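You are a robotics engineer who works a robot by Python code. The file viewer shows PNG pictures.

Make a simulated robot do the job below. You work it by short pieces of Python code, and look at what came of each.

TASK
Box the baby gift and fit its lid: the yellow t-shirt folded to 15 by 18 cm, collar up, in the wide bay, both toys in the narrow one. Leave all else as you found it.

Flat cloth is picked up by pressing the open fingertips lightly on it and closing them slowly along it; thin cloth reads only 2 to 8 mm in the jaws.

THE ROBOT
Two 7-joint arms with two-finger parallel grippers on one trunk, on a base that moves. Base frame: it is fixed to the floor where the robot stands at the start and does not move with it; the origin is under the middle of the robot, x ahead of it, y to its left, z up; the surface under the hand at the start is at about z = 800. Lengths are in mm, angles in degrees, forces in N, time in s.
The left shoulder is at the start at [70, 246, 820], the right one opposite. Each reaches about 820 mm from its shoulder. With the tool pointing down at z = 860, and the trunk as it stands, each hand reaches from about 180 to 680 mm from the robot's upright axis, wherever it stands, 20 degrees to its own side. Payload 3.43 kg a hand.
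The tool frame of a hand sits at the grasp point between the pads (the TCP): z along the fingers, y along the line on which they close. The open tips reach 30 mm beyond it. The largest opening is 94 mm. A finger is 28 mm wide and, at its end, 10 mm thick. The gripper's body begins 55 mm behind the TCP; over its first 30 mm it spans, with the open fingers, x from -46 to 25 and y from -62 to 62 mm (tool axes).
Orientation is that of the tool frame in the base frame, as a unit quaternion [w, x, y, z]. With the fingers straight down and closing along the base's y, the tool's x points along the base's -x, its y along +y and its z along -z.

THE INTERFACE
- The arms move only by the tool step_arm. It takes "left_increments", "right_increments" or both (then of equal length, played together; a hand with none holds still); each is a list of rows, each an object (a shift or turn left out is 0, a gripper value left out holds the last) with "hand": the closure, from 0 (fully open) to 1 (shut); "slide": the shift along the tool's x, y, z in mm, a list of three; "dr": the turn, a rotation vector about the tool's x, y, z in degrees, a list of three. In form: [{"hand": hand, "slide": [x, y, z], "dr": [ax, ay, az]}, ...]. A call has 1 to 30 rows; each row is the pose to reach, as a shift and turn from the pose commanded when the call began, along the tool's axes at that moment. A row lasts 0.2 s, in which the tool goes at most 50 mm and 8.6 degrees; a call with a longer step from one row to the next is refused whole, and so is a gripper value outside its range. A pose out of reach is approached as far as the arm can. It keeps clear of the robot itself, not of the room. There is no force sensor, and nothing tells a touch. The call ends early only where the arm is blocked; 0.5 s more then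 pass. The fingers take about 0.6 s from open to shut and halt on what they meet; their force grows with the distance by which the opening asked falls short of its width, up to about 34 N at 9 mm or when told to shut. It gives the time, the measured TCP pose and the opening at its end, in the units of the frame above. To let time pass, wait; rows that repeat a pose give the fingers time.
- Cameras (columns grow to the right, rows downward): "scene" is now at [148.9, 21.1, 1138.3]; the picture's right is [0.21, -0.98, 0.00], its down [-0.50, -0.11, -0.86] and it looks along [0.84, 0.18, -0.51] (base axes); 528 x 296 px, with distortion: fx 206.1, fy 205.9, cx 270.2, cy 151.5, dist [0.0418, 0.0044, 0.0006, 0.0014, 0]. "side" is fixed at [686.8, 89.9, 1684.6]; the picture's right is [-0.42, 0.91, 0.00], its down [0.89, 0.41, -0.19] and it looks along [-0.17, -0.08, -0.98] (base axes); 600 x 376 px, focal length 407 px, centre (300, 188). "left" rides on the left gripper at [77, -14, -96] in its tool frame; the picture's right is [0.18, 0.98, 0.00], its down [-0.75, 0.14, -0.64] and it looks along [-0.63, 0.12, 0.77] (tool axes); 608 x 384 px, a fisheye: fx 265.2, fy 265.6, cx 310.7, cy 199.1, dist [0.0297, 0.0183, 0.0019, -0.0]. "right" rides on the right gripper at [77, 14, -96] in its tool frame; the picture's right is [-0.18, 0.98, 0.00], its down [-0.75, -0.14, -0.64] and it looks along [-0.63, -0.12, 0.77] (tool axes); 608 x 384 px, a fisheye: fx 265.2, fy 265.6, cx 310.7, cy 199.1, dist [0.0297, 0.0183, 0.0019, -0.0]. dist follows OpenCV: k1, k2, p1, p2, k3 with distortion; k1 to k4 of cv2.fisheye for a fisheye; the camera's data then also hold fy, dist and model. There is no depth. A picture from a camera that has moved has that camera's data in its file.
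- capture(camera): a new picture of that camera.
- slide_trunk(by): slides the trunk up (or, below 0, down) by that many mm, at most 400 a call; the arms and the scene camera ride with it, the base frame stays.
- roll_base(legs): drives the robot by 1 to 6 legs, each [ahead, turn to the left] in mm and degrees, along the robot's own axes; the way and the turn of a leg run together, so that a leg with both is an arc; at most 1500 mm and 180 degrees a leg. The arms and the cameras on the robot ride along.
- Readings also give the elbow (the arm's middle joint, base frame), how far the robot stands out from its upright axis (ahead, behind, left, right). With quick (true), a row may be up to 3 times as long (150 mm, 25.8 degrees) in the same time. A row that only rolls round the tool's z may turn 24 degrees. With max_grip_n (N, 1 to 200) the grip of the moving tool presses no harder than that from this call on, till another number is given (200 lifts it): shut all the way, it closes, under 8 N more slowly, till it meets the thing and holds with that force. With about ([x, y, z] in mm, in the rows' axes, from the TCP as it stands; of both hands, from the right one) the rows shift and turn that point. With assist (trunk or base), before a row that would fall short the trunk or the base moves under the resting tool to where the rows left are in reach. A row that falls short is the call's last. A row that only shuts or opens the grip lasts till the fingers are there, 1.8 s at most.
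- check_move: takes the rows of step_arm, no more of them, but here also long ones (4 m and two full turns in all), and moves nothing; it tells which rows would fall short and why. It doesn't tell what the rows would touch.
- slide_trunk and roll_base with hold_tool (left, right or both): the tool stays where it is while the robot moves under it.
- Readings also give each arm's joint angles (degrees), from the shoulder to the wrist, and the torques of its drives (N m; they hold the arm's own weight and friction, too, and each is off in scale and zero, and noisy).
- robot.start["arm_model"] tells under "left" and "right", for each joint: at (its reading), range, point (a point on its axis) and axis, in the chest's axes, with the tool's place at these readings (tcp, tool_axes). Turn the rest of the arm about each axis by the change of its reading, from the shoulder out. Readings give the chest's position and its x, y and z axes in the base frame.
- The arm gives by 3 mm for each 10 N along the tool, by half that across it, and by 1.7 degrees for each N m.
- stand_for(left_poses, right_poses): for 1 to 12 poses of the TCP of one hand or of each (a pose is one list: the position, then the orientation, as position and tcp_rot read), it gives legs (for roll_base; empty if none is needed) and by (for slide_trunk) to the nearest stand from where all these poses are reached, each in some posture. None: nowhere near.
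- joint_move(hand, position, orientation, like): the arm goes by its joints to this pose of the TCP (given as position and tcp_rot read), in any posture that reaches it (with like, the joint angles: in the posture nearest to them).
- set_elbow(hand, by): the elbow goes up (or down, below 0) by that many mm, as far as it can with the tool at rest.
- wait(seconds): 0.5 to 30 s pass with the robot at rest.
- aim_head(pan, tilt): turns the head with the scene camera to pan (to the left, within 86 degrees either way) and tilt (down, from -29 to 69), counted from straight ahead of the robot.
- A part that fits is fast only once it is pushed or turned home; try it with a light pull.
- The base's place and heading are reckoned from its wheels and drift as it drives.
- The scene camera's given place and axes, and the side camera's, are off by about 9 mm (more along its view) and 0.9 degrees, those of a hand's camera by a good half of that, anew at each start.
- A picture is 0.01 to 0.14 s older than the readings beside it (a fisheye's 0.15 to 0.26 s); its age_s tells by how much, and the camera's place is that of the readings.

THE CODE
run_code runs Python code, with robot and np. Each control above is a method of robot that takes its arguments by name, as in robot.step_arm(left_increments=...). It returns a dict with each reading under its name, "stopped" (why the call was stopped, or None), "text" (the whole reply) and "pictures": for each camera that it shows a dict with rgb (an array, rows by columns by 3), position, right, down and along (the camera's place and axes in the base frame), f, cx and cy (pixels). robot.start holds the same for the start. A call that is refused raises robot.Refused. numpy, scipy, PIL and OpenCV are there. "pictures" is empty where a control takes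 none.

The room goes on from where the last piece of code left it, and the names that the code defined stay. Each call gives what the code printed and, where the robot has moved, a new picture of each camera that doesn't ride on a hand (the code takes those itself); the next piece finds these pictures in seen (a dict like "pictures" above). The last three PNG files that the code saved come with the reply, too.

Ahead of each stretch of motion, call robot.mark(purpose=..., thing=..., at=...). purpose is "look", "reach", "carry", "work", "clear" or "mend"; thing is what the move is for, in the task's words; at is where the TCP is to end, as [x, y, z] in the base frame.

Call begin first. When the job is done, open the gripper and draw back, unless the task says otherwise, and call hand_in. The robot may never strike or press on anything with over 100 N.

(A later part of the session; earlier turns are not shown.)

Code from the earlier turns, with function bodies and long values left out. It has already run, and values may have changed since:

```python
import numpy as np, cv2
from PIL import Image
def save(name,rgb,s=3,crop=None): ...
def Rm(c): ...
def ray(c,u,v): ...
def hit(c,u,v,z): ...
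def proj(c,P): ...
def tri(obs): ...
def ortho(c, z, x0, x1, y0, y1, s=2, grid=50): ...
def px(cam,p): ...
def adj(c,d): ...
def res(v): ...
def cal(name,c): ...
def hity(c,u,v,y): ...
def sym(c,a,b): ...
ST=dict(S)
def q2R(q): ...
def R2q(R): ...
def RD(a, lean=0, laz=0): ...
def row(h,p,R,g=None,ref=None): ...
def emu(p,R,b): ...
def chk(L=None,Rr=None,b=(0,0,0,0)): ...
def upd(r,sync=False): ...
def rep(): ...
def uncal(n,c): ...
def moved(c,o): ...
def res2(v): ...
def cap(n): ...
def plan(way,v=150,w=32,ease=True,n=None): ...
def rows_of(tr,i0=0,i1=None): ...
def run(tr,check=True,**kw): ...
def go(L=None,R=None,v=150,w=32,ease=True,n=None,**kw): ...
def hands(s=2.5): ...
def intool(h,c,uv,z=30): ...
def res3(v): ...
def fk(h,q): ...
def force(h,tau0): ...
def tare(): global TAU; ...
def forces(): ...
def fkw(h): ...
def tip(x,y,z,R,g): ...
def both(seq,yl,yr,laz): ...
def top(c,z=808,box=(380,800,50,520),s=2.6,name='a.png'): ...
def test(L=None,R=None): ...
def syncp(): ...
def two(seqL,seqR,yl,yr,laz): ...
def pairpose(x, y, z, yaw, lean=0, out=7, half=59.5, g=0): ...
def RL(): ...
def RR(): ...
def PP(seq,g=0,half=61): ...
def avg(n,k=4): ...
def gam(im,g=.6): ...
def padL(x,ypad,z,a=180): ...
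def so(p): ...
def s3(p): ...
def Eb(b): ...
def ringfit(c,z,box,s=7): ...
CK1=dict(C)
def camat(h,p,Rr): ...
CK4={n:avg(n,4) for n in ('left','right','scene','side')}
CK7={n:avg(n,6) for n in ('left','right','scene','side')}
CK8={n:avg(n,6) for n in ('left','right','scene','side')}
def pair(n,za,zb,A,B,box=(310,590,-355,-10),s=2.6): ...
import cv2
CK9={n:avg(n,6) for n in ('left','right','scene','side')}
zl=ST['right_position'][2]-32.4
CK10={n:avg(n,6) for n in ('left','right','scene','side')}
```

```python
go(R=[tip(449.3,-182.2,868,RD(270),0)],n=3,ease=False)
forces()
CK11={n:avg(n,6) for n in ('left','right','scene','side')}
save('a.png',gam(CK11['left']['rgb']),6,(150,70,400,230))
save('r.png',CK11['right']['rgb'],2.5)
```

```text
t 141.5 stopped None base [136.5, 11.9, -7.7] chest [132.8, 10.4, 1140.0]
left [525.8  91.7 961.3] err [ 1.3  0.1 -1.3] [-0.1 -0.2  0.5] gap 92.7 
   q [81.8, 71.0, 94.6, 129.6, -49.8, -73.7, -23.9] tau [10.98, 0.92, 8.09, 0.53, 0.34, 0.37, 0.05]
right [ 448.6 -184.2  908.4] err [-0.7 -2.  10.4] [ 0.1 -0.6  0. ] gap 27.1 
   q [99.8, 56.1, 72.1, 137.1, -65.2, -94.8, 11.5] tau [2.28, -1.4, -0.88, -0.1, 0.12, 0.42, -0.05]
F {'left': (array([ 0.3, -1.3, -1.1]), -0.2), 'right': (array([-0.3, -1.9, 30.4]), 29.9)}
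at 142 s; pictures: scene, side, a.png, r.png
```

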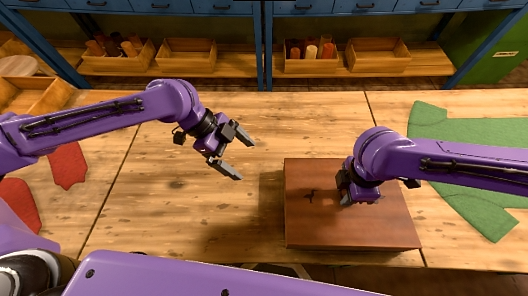

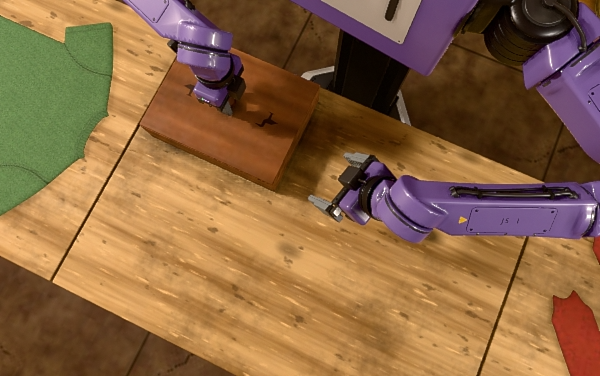

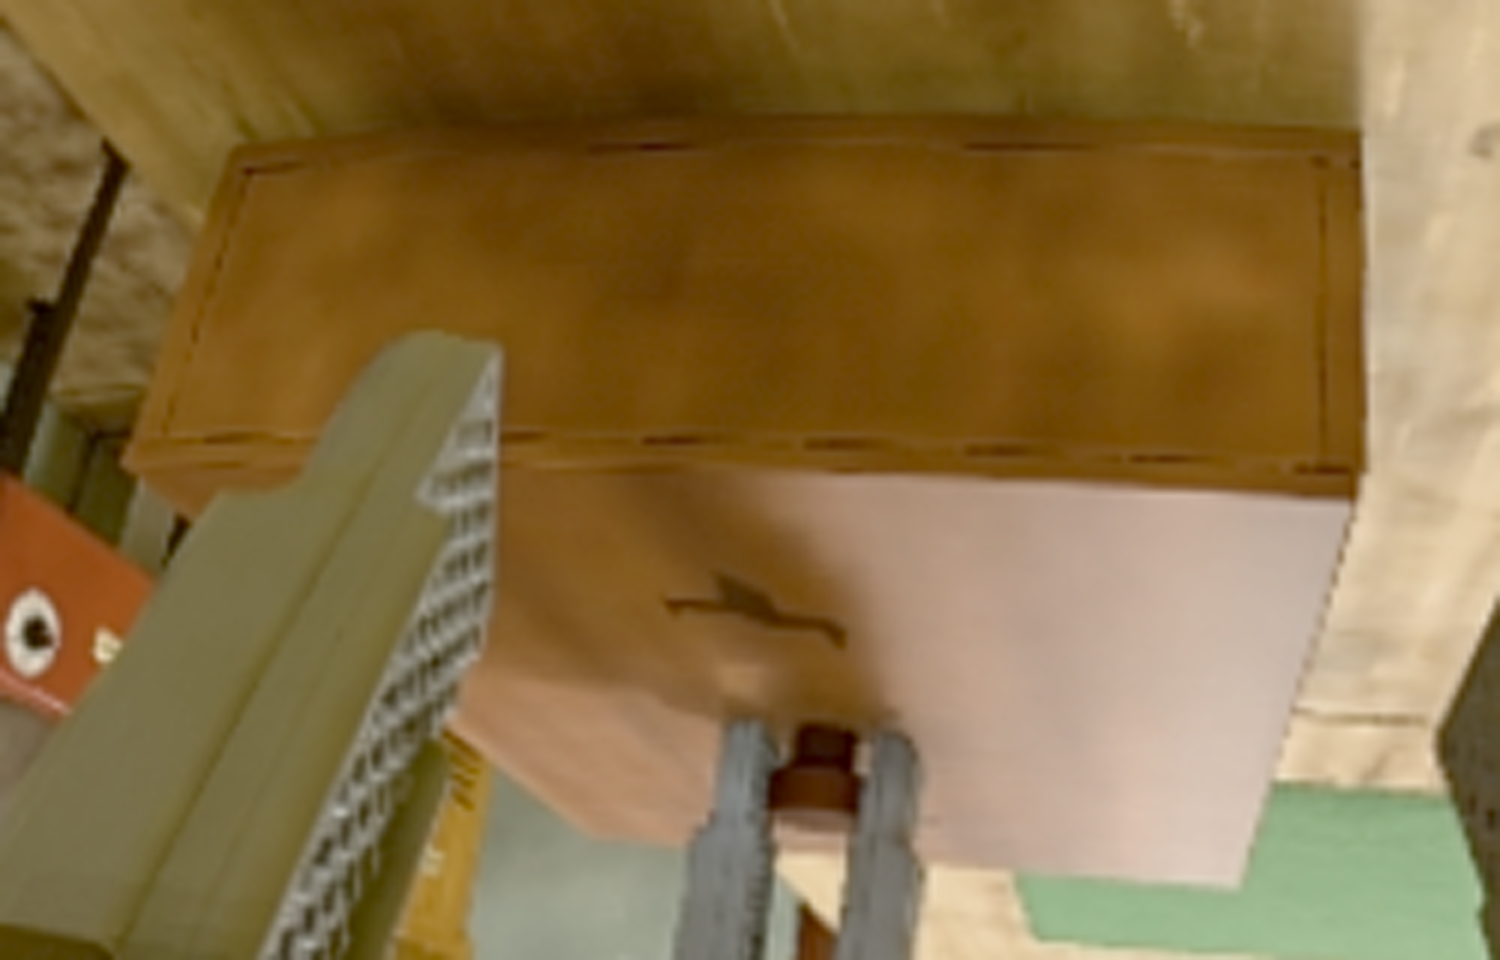

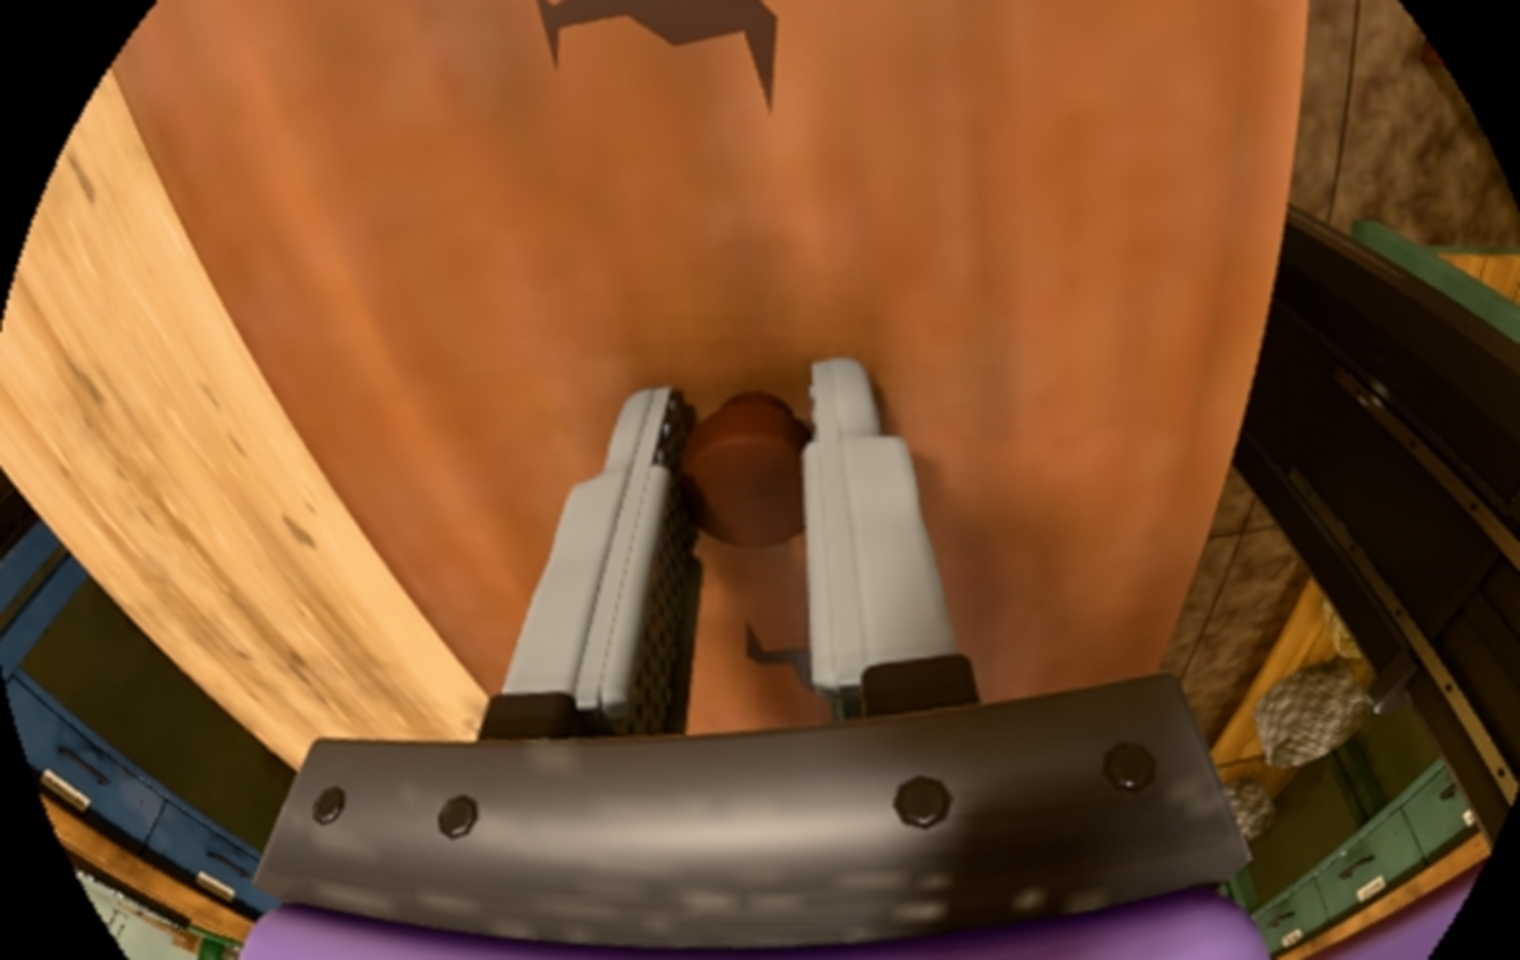

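```python
go(R=[tip(449.3,-182.2,863.5,RD(270),0)],n=2,ease=False)
forces()
CK12={n:avg(n,6) for n in ('left','right')}
go(R=[tip(449.3,-182.2,876,RD(270),0),tip(449.3,-182.2,881,RD(270),0)],n=4,ease=True)
forces()
CK13={n:avg(n,6) for n in ('left','right','scene','side')}
save('a.png',gam(CK12['left']['rgb']),6,(150,70,400,230))
save('b.png',gam(CK13['left']['rgb']),6,(150,70,400,230))
save('r.png',CK13['right']['rgb'],2.5)
```

```text
t 142.3 stopped None base [136.5, 11.9, -7.7] chest [133.3, 10.2, 1140.5]
left [525.4  92.5 963.8] err [0.9 0.9 1.2] [-0.1 -0.3  0.5] gap 92.7 
   q [81.9, 71.0, 94.6, 129.6, -49.8, -73.7, -23.9] tau [10.13, 0.62, 7.79, 0.49, 0.18, 0.48, 0.03]
right [ 448.1 -183.3  908.6] err [-1.2 -1.1 15.1] [-0.1 -0.2  0. ] gap 27.0 
   q [99.8, 55.9, 72.0, 136.8, -65.2, -94.7, 11.3] tau [0.67, -1.77, -3.23, 0.67, 0.26, 0.72, -0.02]
F {'left': (array([-0.5,  0.8,  1.3]), 0.8), 'right': (array([ 0.2, -3.4, 37.3]), 37.0)}
t 143.5 stopped None base [136.5, 11.9, -7.7] chest [134.9, 9.6, 1139.4]
left [527.5  91.1 962.7] err [ 3.  -0.5  0.1] [-0.  -0.1  0.6] gap 92.7 
   q [82.0, 71.0, 94.6, 129.6, -49.6, -73.9, -23.8] tau [9.94, 0.8, 7.97, 0.69, 0.16, 0.55, 0.02]
right [ 449.3 -183.7  911.2] err [ 0.  -1.5  0.2] [0.  0.2 0.2] gap 27.0 
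   q [100.8, 55.6, 71.7, 137.0, -63.9, -94.9, 11.6] tau [9.94, -0.78, 8.55, 0.36, 0.04, -0.18, 0.04]
F {'left': (array([-0.6,  1. ,  1.3]), 0.6), 'right': (array([ 0.6,  1.2, -2.3]), -1.6)}
at 143 s; pictures: scene, side, a.png, b.png, r.png
```

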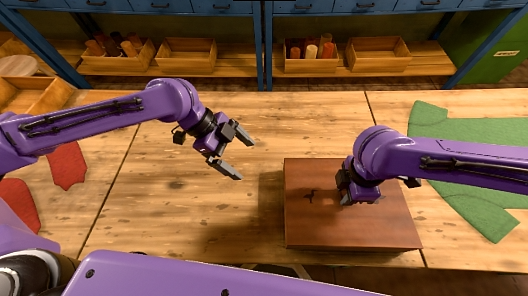

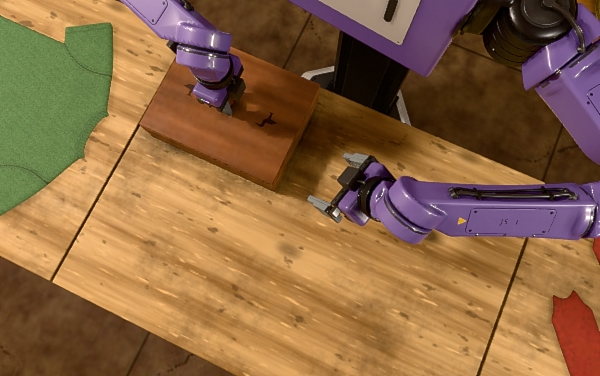

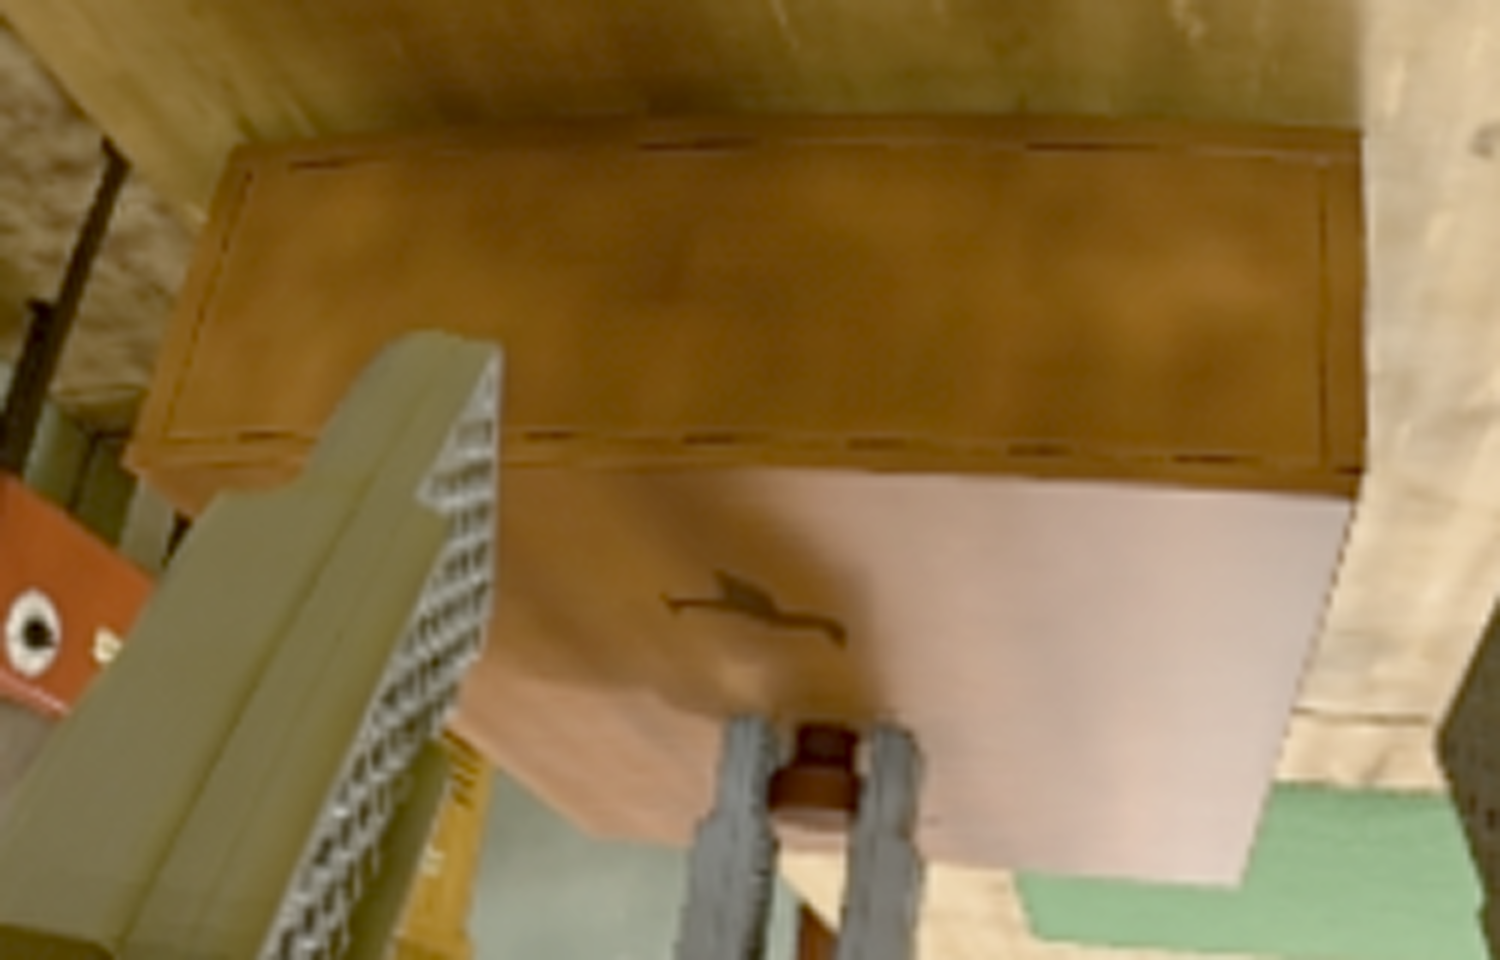

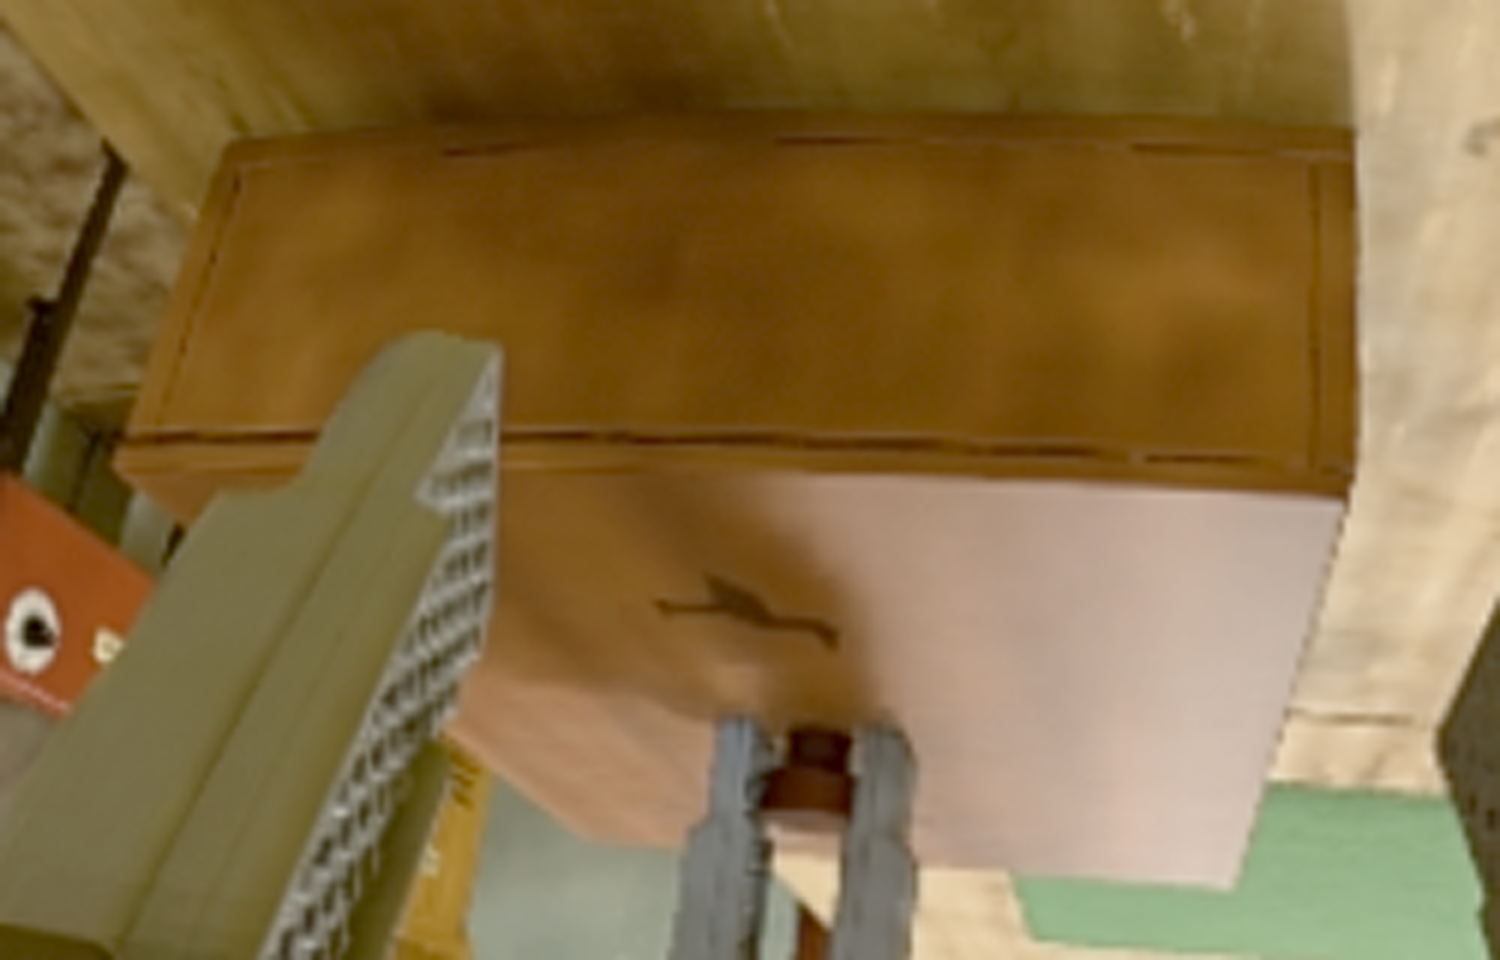

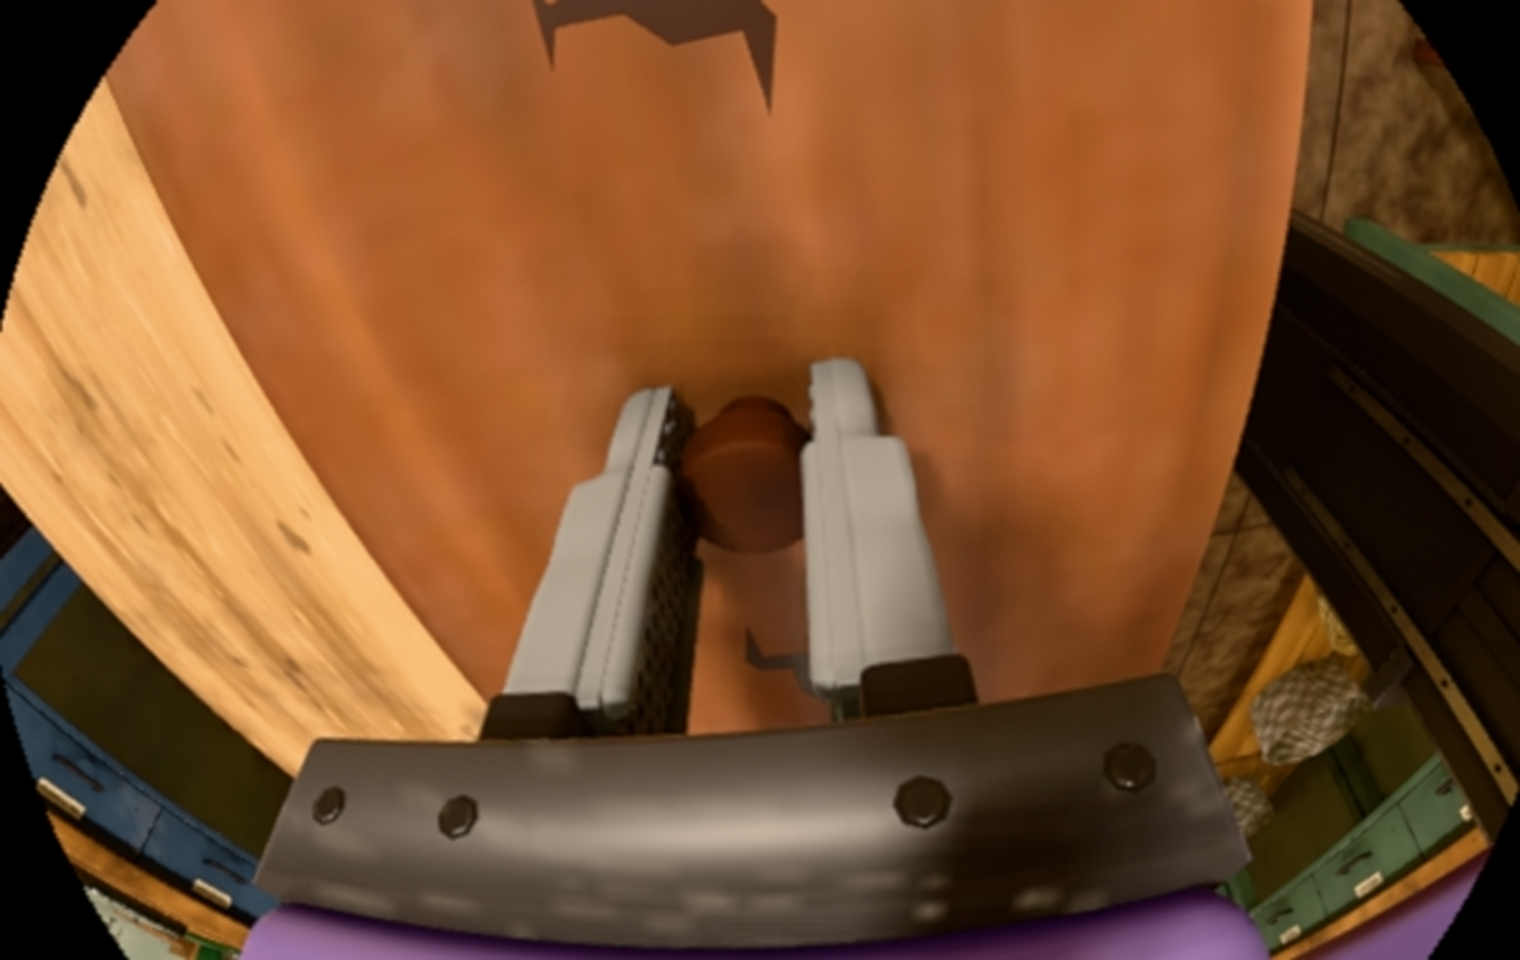

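```python
go(R=[tip(449.3,-182.2,883.5,RD(270),0)],n=2,ease=False)
forces()
CK14={n:avg(n,6) for n in ('left','right','scene','side')}
save('b.png',gam(CK14['left']['rgb']),6,(150,70,400,230))
save('r.png',CK14['right']['rgb'],2.5)
```

```text
t 144.4 stopped None base [136.5, 11.9, -7.7] chest [134.8, 8.4, 1139.0]
left [527.5  90.9 962.3] err [ 3.  -0.7 -0.3] [-0.   0.   0.4] gap 92.7 
   q [82.0, 71.0, 94.7, 129.6, -49.6, -73.9, -23.8] tau [10.87, 0.72, 7.87, 0.64, 0.33, 0.4, 0.06]
right [ 449.6 -183.3  915.1] err [ 0.3 -1.1  1.6] [-0.1  0.1  0.2] gap 27.0 
   q [100.1, 56.0, 73.1, 137.0, -63.2, -96.1, 11.9] tau [9.36, 0.1, 8.51, 0.58, 0.04, -0.2, 0.04]
F {'left': (array([ 0.3, -0.6, -0.5]), -0.0), 'right': (array([ 0.9,  1.7, -1.5]), -0.6)}
at 144 s; pictures: scene, side, b.png, r.png
```

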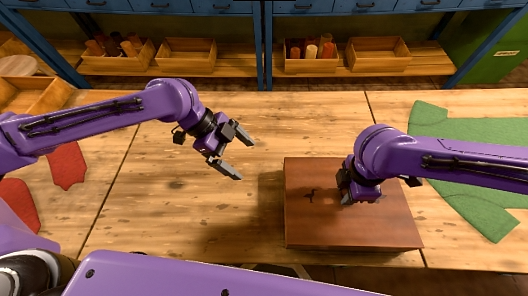

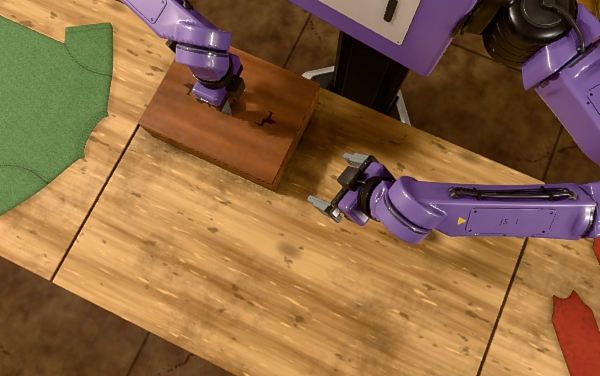

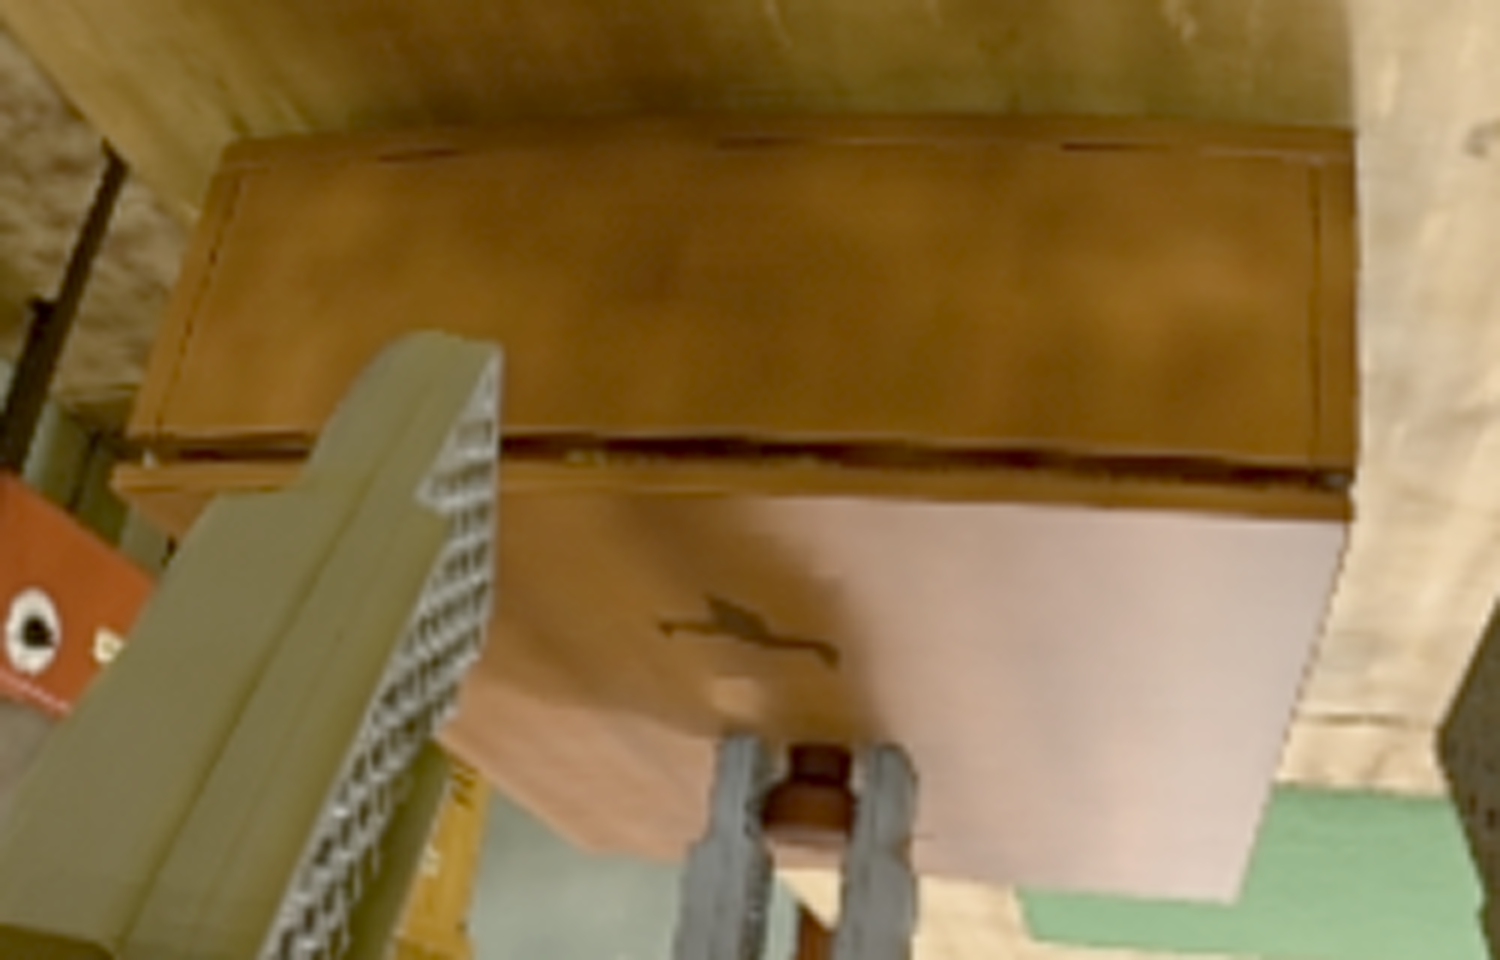

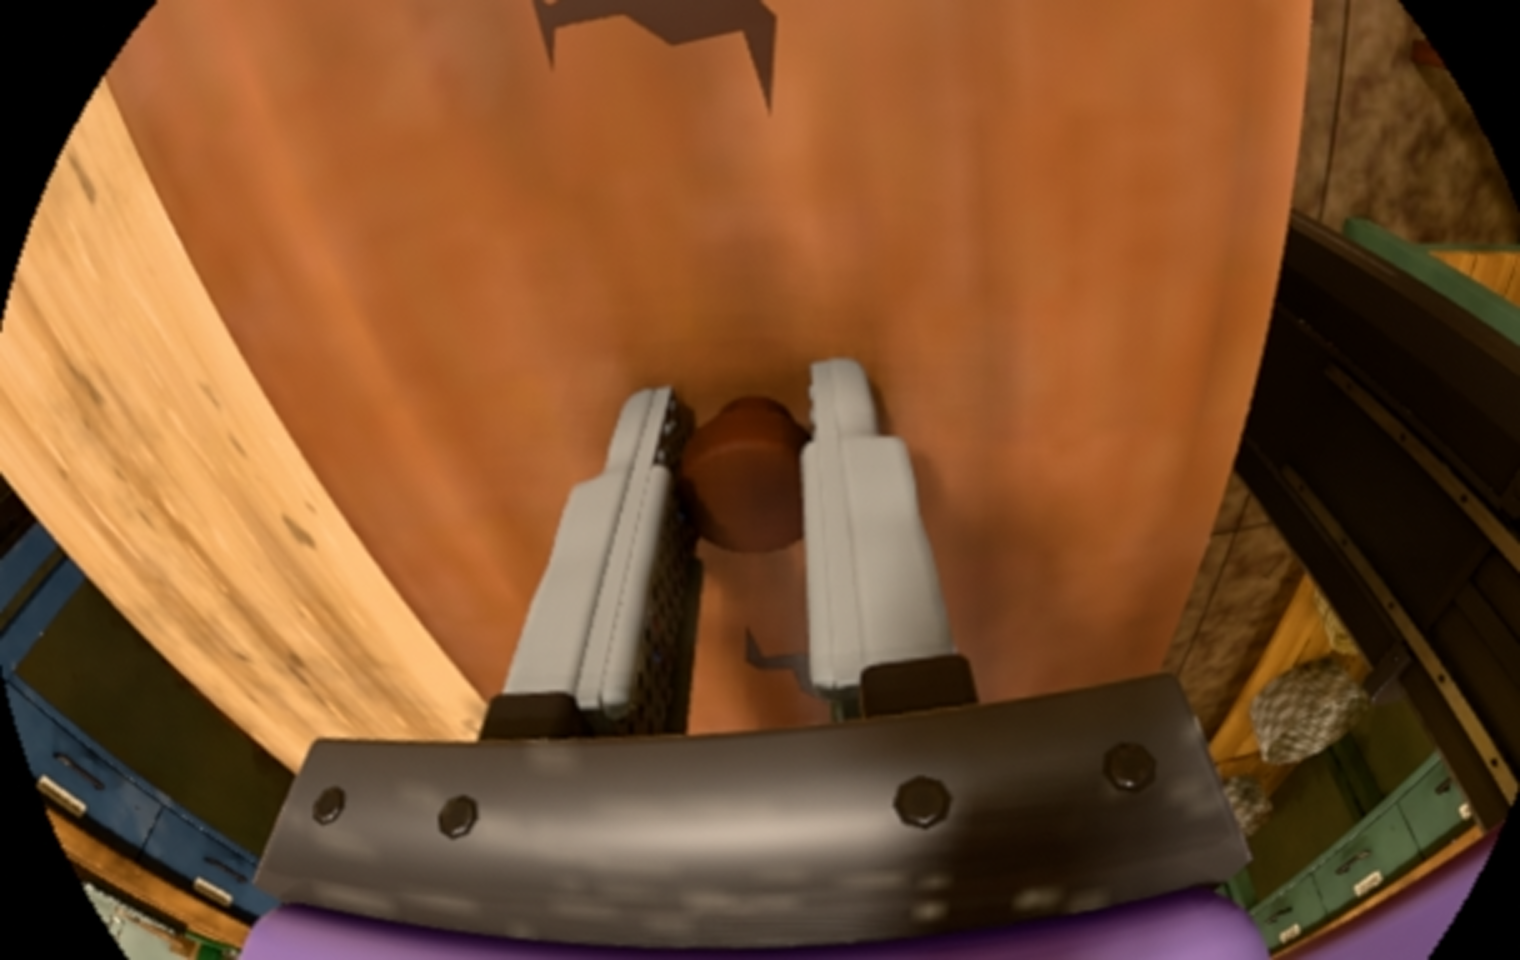

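```python
ims=[]
for K in (CK7,CK9,CK10,CK12,CK13,CK14):
    a=K['left']['rgb']
    f=cv2.resize(np.ascontiguousarray(gam(a[132:172,356:388])).astype(np.uint8),None,fx=9,fy=9,interpolation=cv2.INTER_CUBIC)
    g=cv2.resize(np.ascontiguousarray(gam(a[124:164,160:192])).astype(np.uint8),None,fx=9,fy=9,interpolation=cv2.INTER_CUBIC)
    ims.append(np.vstack([f,g]))
Image.fromarray(np.hstack(ims)).save('a.png')
Image.fromarray(pair('scene',872.5,878,CK7,CK10)).save('b.png')
Image.fromarray(pair('side',872.5,878,CK1,CK11)).save('d.png')
```

```text
at 144 s; pictures: a.png, b.png, d.png
```

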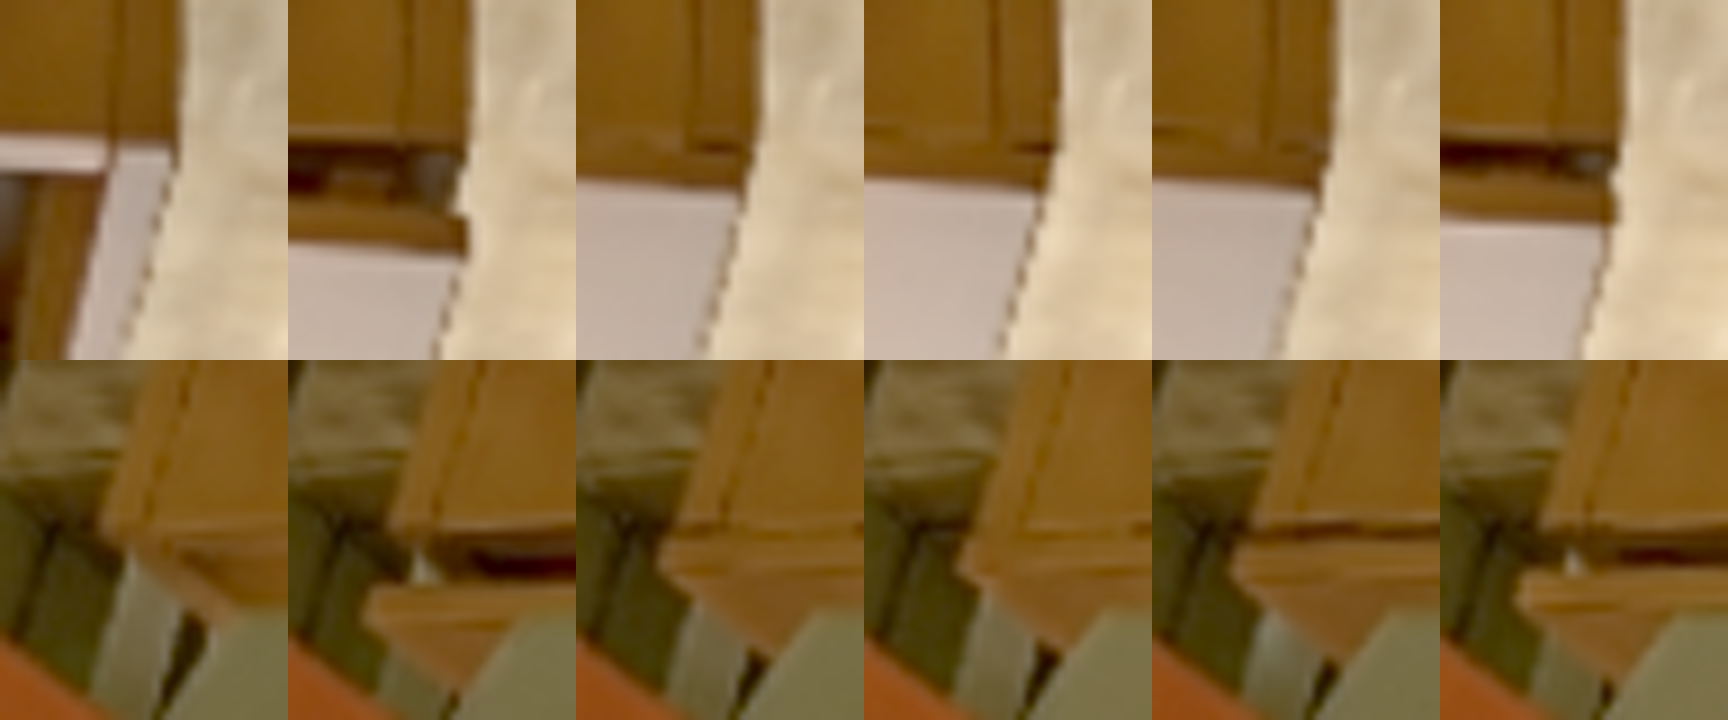

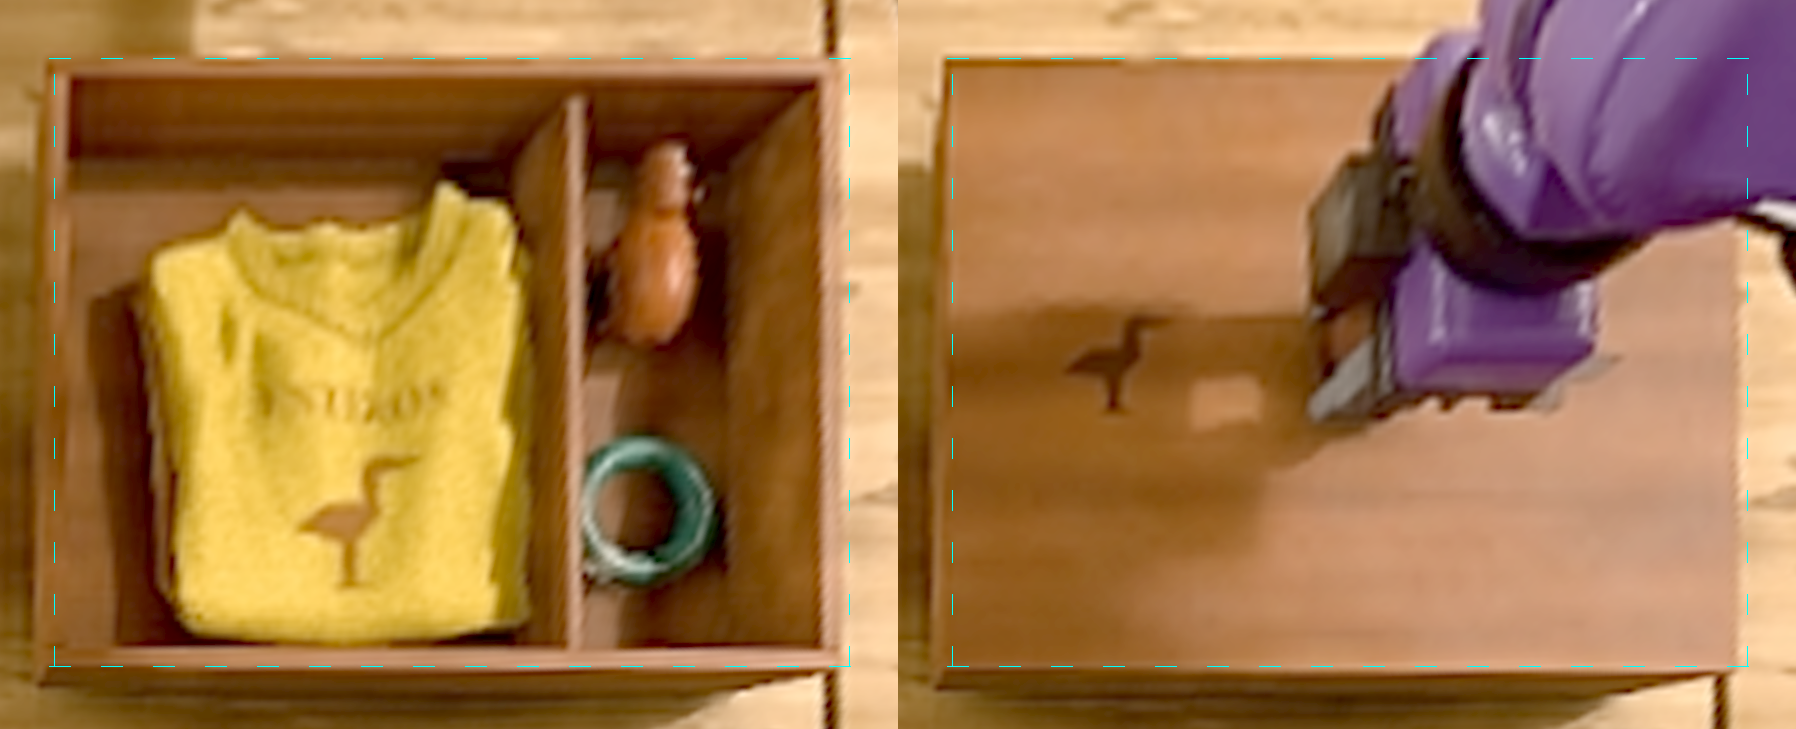

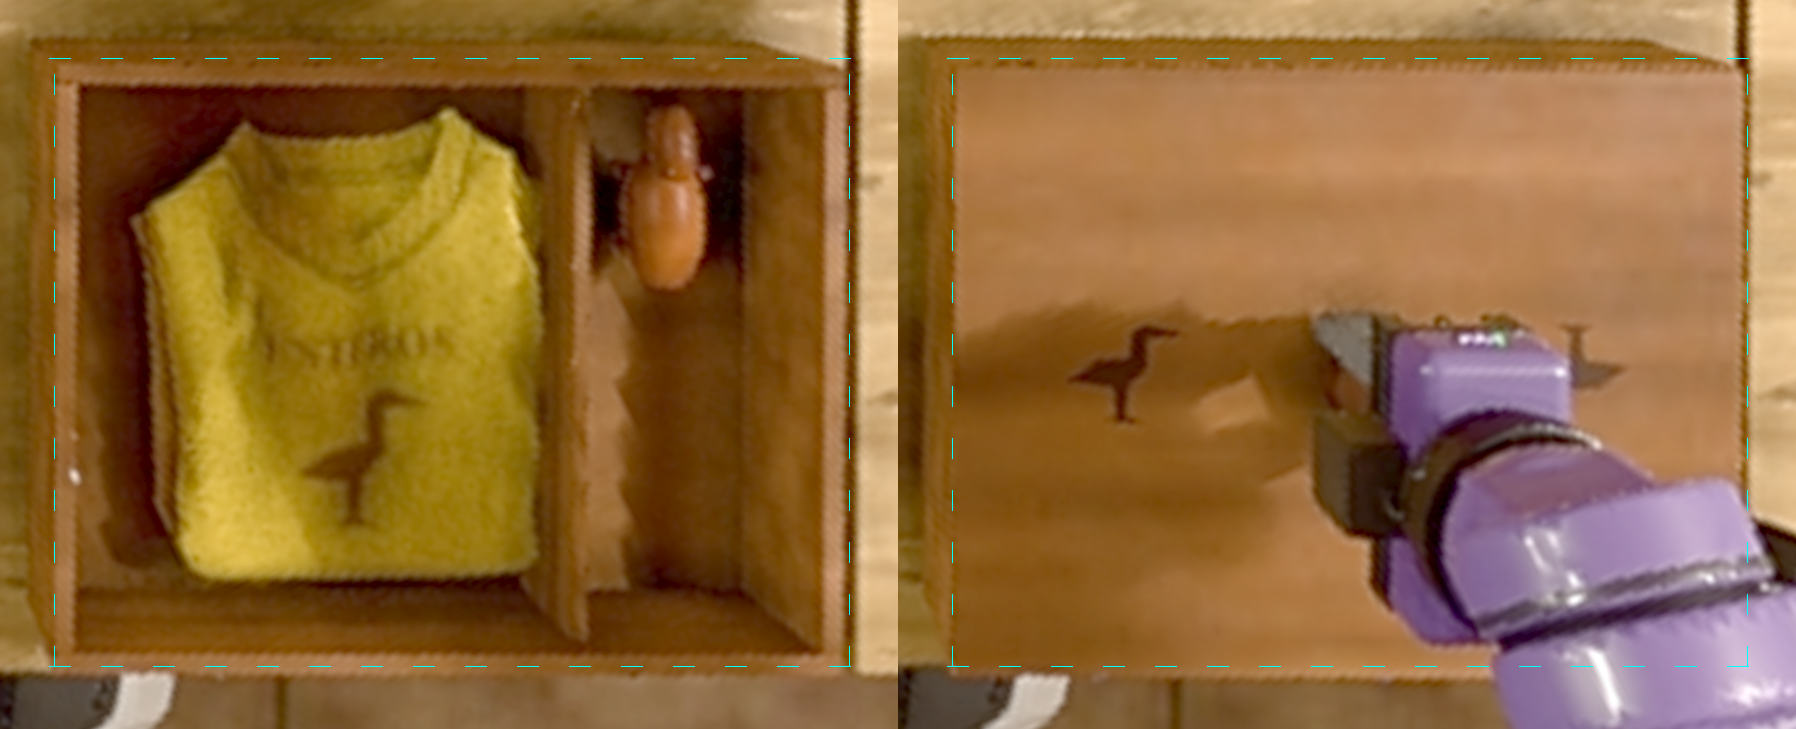

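```python
for nm,K in (('9',CK9),('10',CK10),('11',CK11),('13',CK13),('14',CK14)):
    print(nm,{n:K[n].get('age_s') for n in K})
c=cap('left'); print(c.get('age_s'))
ims=[]
for K in (CK9,CK10,CK11,CK13,CK14):
    a=K['scene']['rgb']; b=K['side']['rgb']
    f=cv2.resize(np.ascontiguousarray(gam(a[232:262,396:430])).astype(np.uint8),None,fx=10,fy=10,interpolation=cv2.INTER_CUBIC)
    g=cv2.resize(np.ascontiguousarray(gam(a[232:262,276:310])).astype(np.uint8),None,fx=10,fy=10,interpolation=cv2.INTER_CUBIC)
    h=cv2.resize(np.ascontiguousarray(gam(b[112:142,132:166])).astype(np.uint8),None,fx=10,fy=10,interpolation=cv2.INTER_CUBIC)
    ims.append(np.vstack([f,g,h]))
Image.fromarray(np.hstack(ims)).save('a.png')
save('b.png',gam(c['rgb']),6,(150,70,400,230))
# sub-pixel track of the bird print on the lid in the overhead camera
def track(a,b,box):
    x0,y0,x1,y1=box
    A=cv2.cvtColor(a[y0:y1,x0:x1].astype(np.float32),cv2.COLOR_RGB2GRAY);B=cv2.cvtColor(b[y0:y1,x0:x1].astype(np.float32),cv2.COLOR_RGB2GRAY)
    W=np.eye(2,3,dtype=np.float32); cv2.findTransformECC(A,B,W,cv2.MOTION_TRANSLATION,(3,100,1e-6),None,1); return W[:,2].round(2)
for nm,K in (('9',CK9),('11',CK11),('13',CK13),('14',CK14)):
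    print(nm,'side bird',track(CK10['side']['rgb'],K['side']['rgb'],(254,108,278,132)),'left bird',track(CK10['left']['rgb'],K['left']['rgb'],(256,162,294,184)),'left knot',track(CK10['left']['rgb'],K['left']['rgb'],(270,0,300,26)),
      'scene corner',track(CK10['scene']['rgb'],K['scene']['rgb'],(408,225,428,246)),'scene knot',track(CK10['scene']['rgb'],K['scene']['rgb'],(160,175,192,195)))
```

```text
9 {'left': 0.215, 'right': 0.246, 'scene': 0.046, 'side': 0.079}
10 {'left': 0.219, 'right': 0.25, 'scene': 0.05, 'side': 0.083}
11 {'left': 0.189, 'right': 0.254, 'scene': 0.053, 'side': 0.054}
13 {'left': 0.212, 'right': 0.243, 'scene': 0.043, 'side': 0.077}
14 {'left': 0.215, 'right': 0.246, 'scene': 0.046, 'side': 0.046}
0.215
9 side bird [-0.29 -0.86] left bird [0.07 5.67] left knot [-0.1   0.01] scene corner [ 1.61 -0.21] scene knot [-0.16  0.07]
11 side bird [-0.01 -0.1 ] left bird [1.04 0.16] left knot [1.6 0.5] scene corner [-0.04 -0.29] scene knot [ 0.21 -0.27]
13 side bird [-0.12 -0.22] left bird [0.08 0.41] left knot [-0.05 -0.39] scene corner [1.02 0.44] scene knot [-0.17  0.05]
14 side bird [-0.51 -0.67] left bird [0.16 3.56] left knot [ 0.05 -0.09] scene corner [ 1.78 -0.61] scene knot [-0.31 -0.  ]
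at 144 s; pictures: a.png, b.png
```

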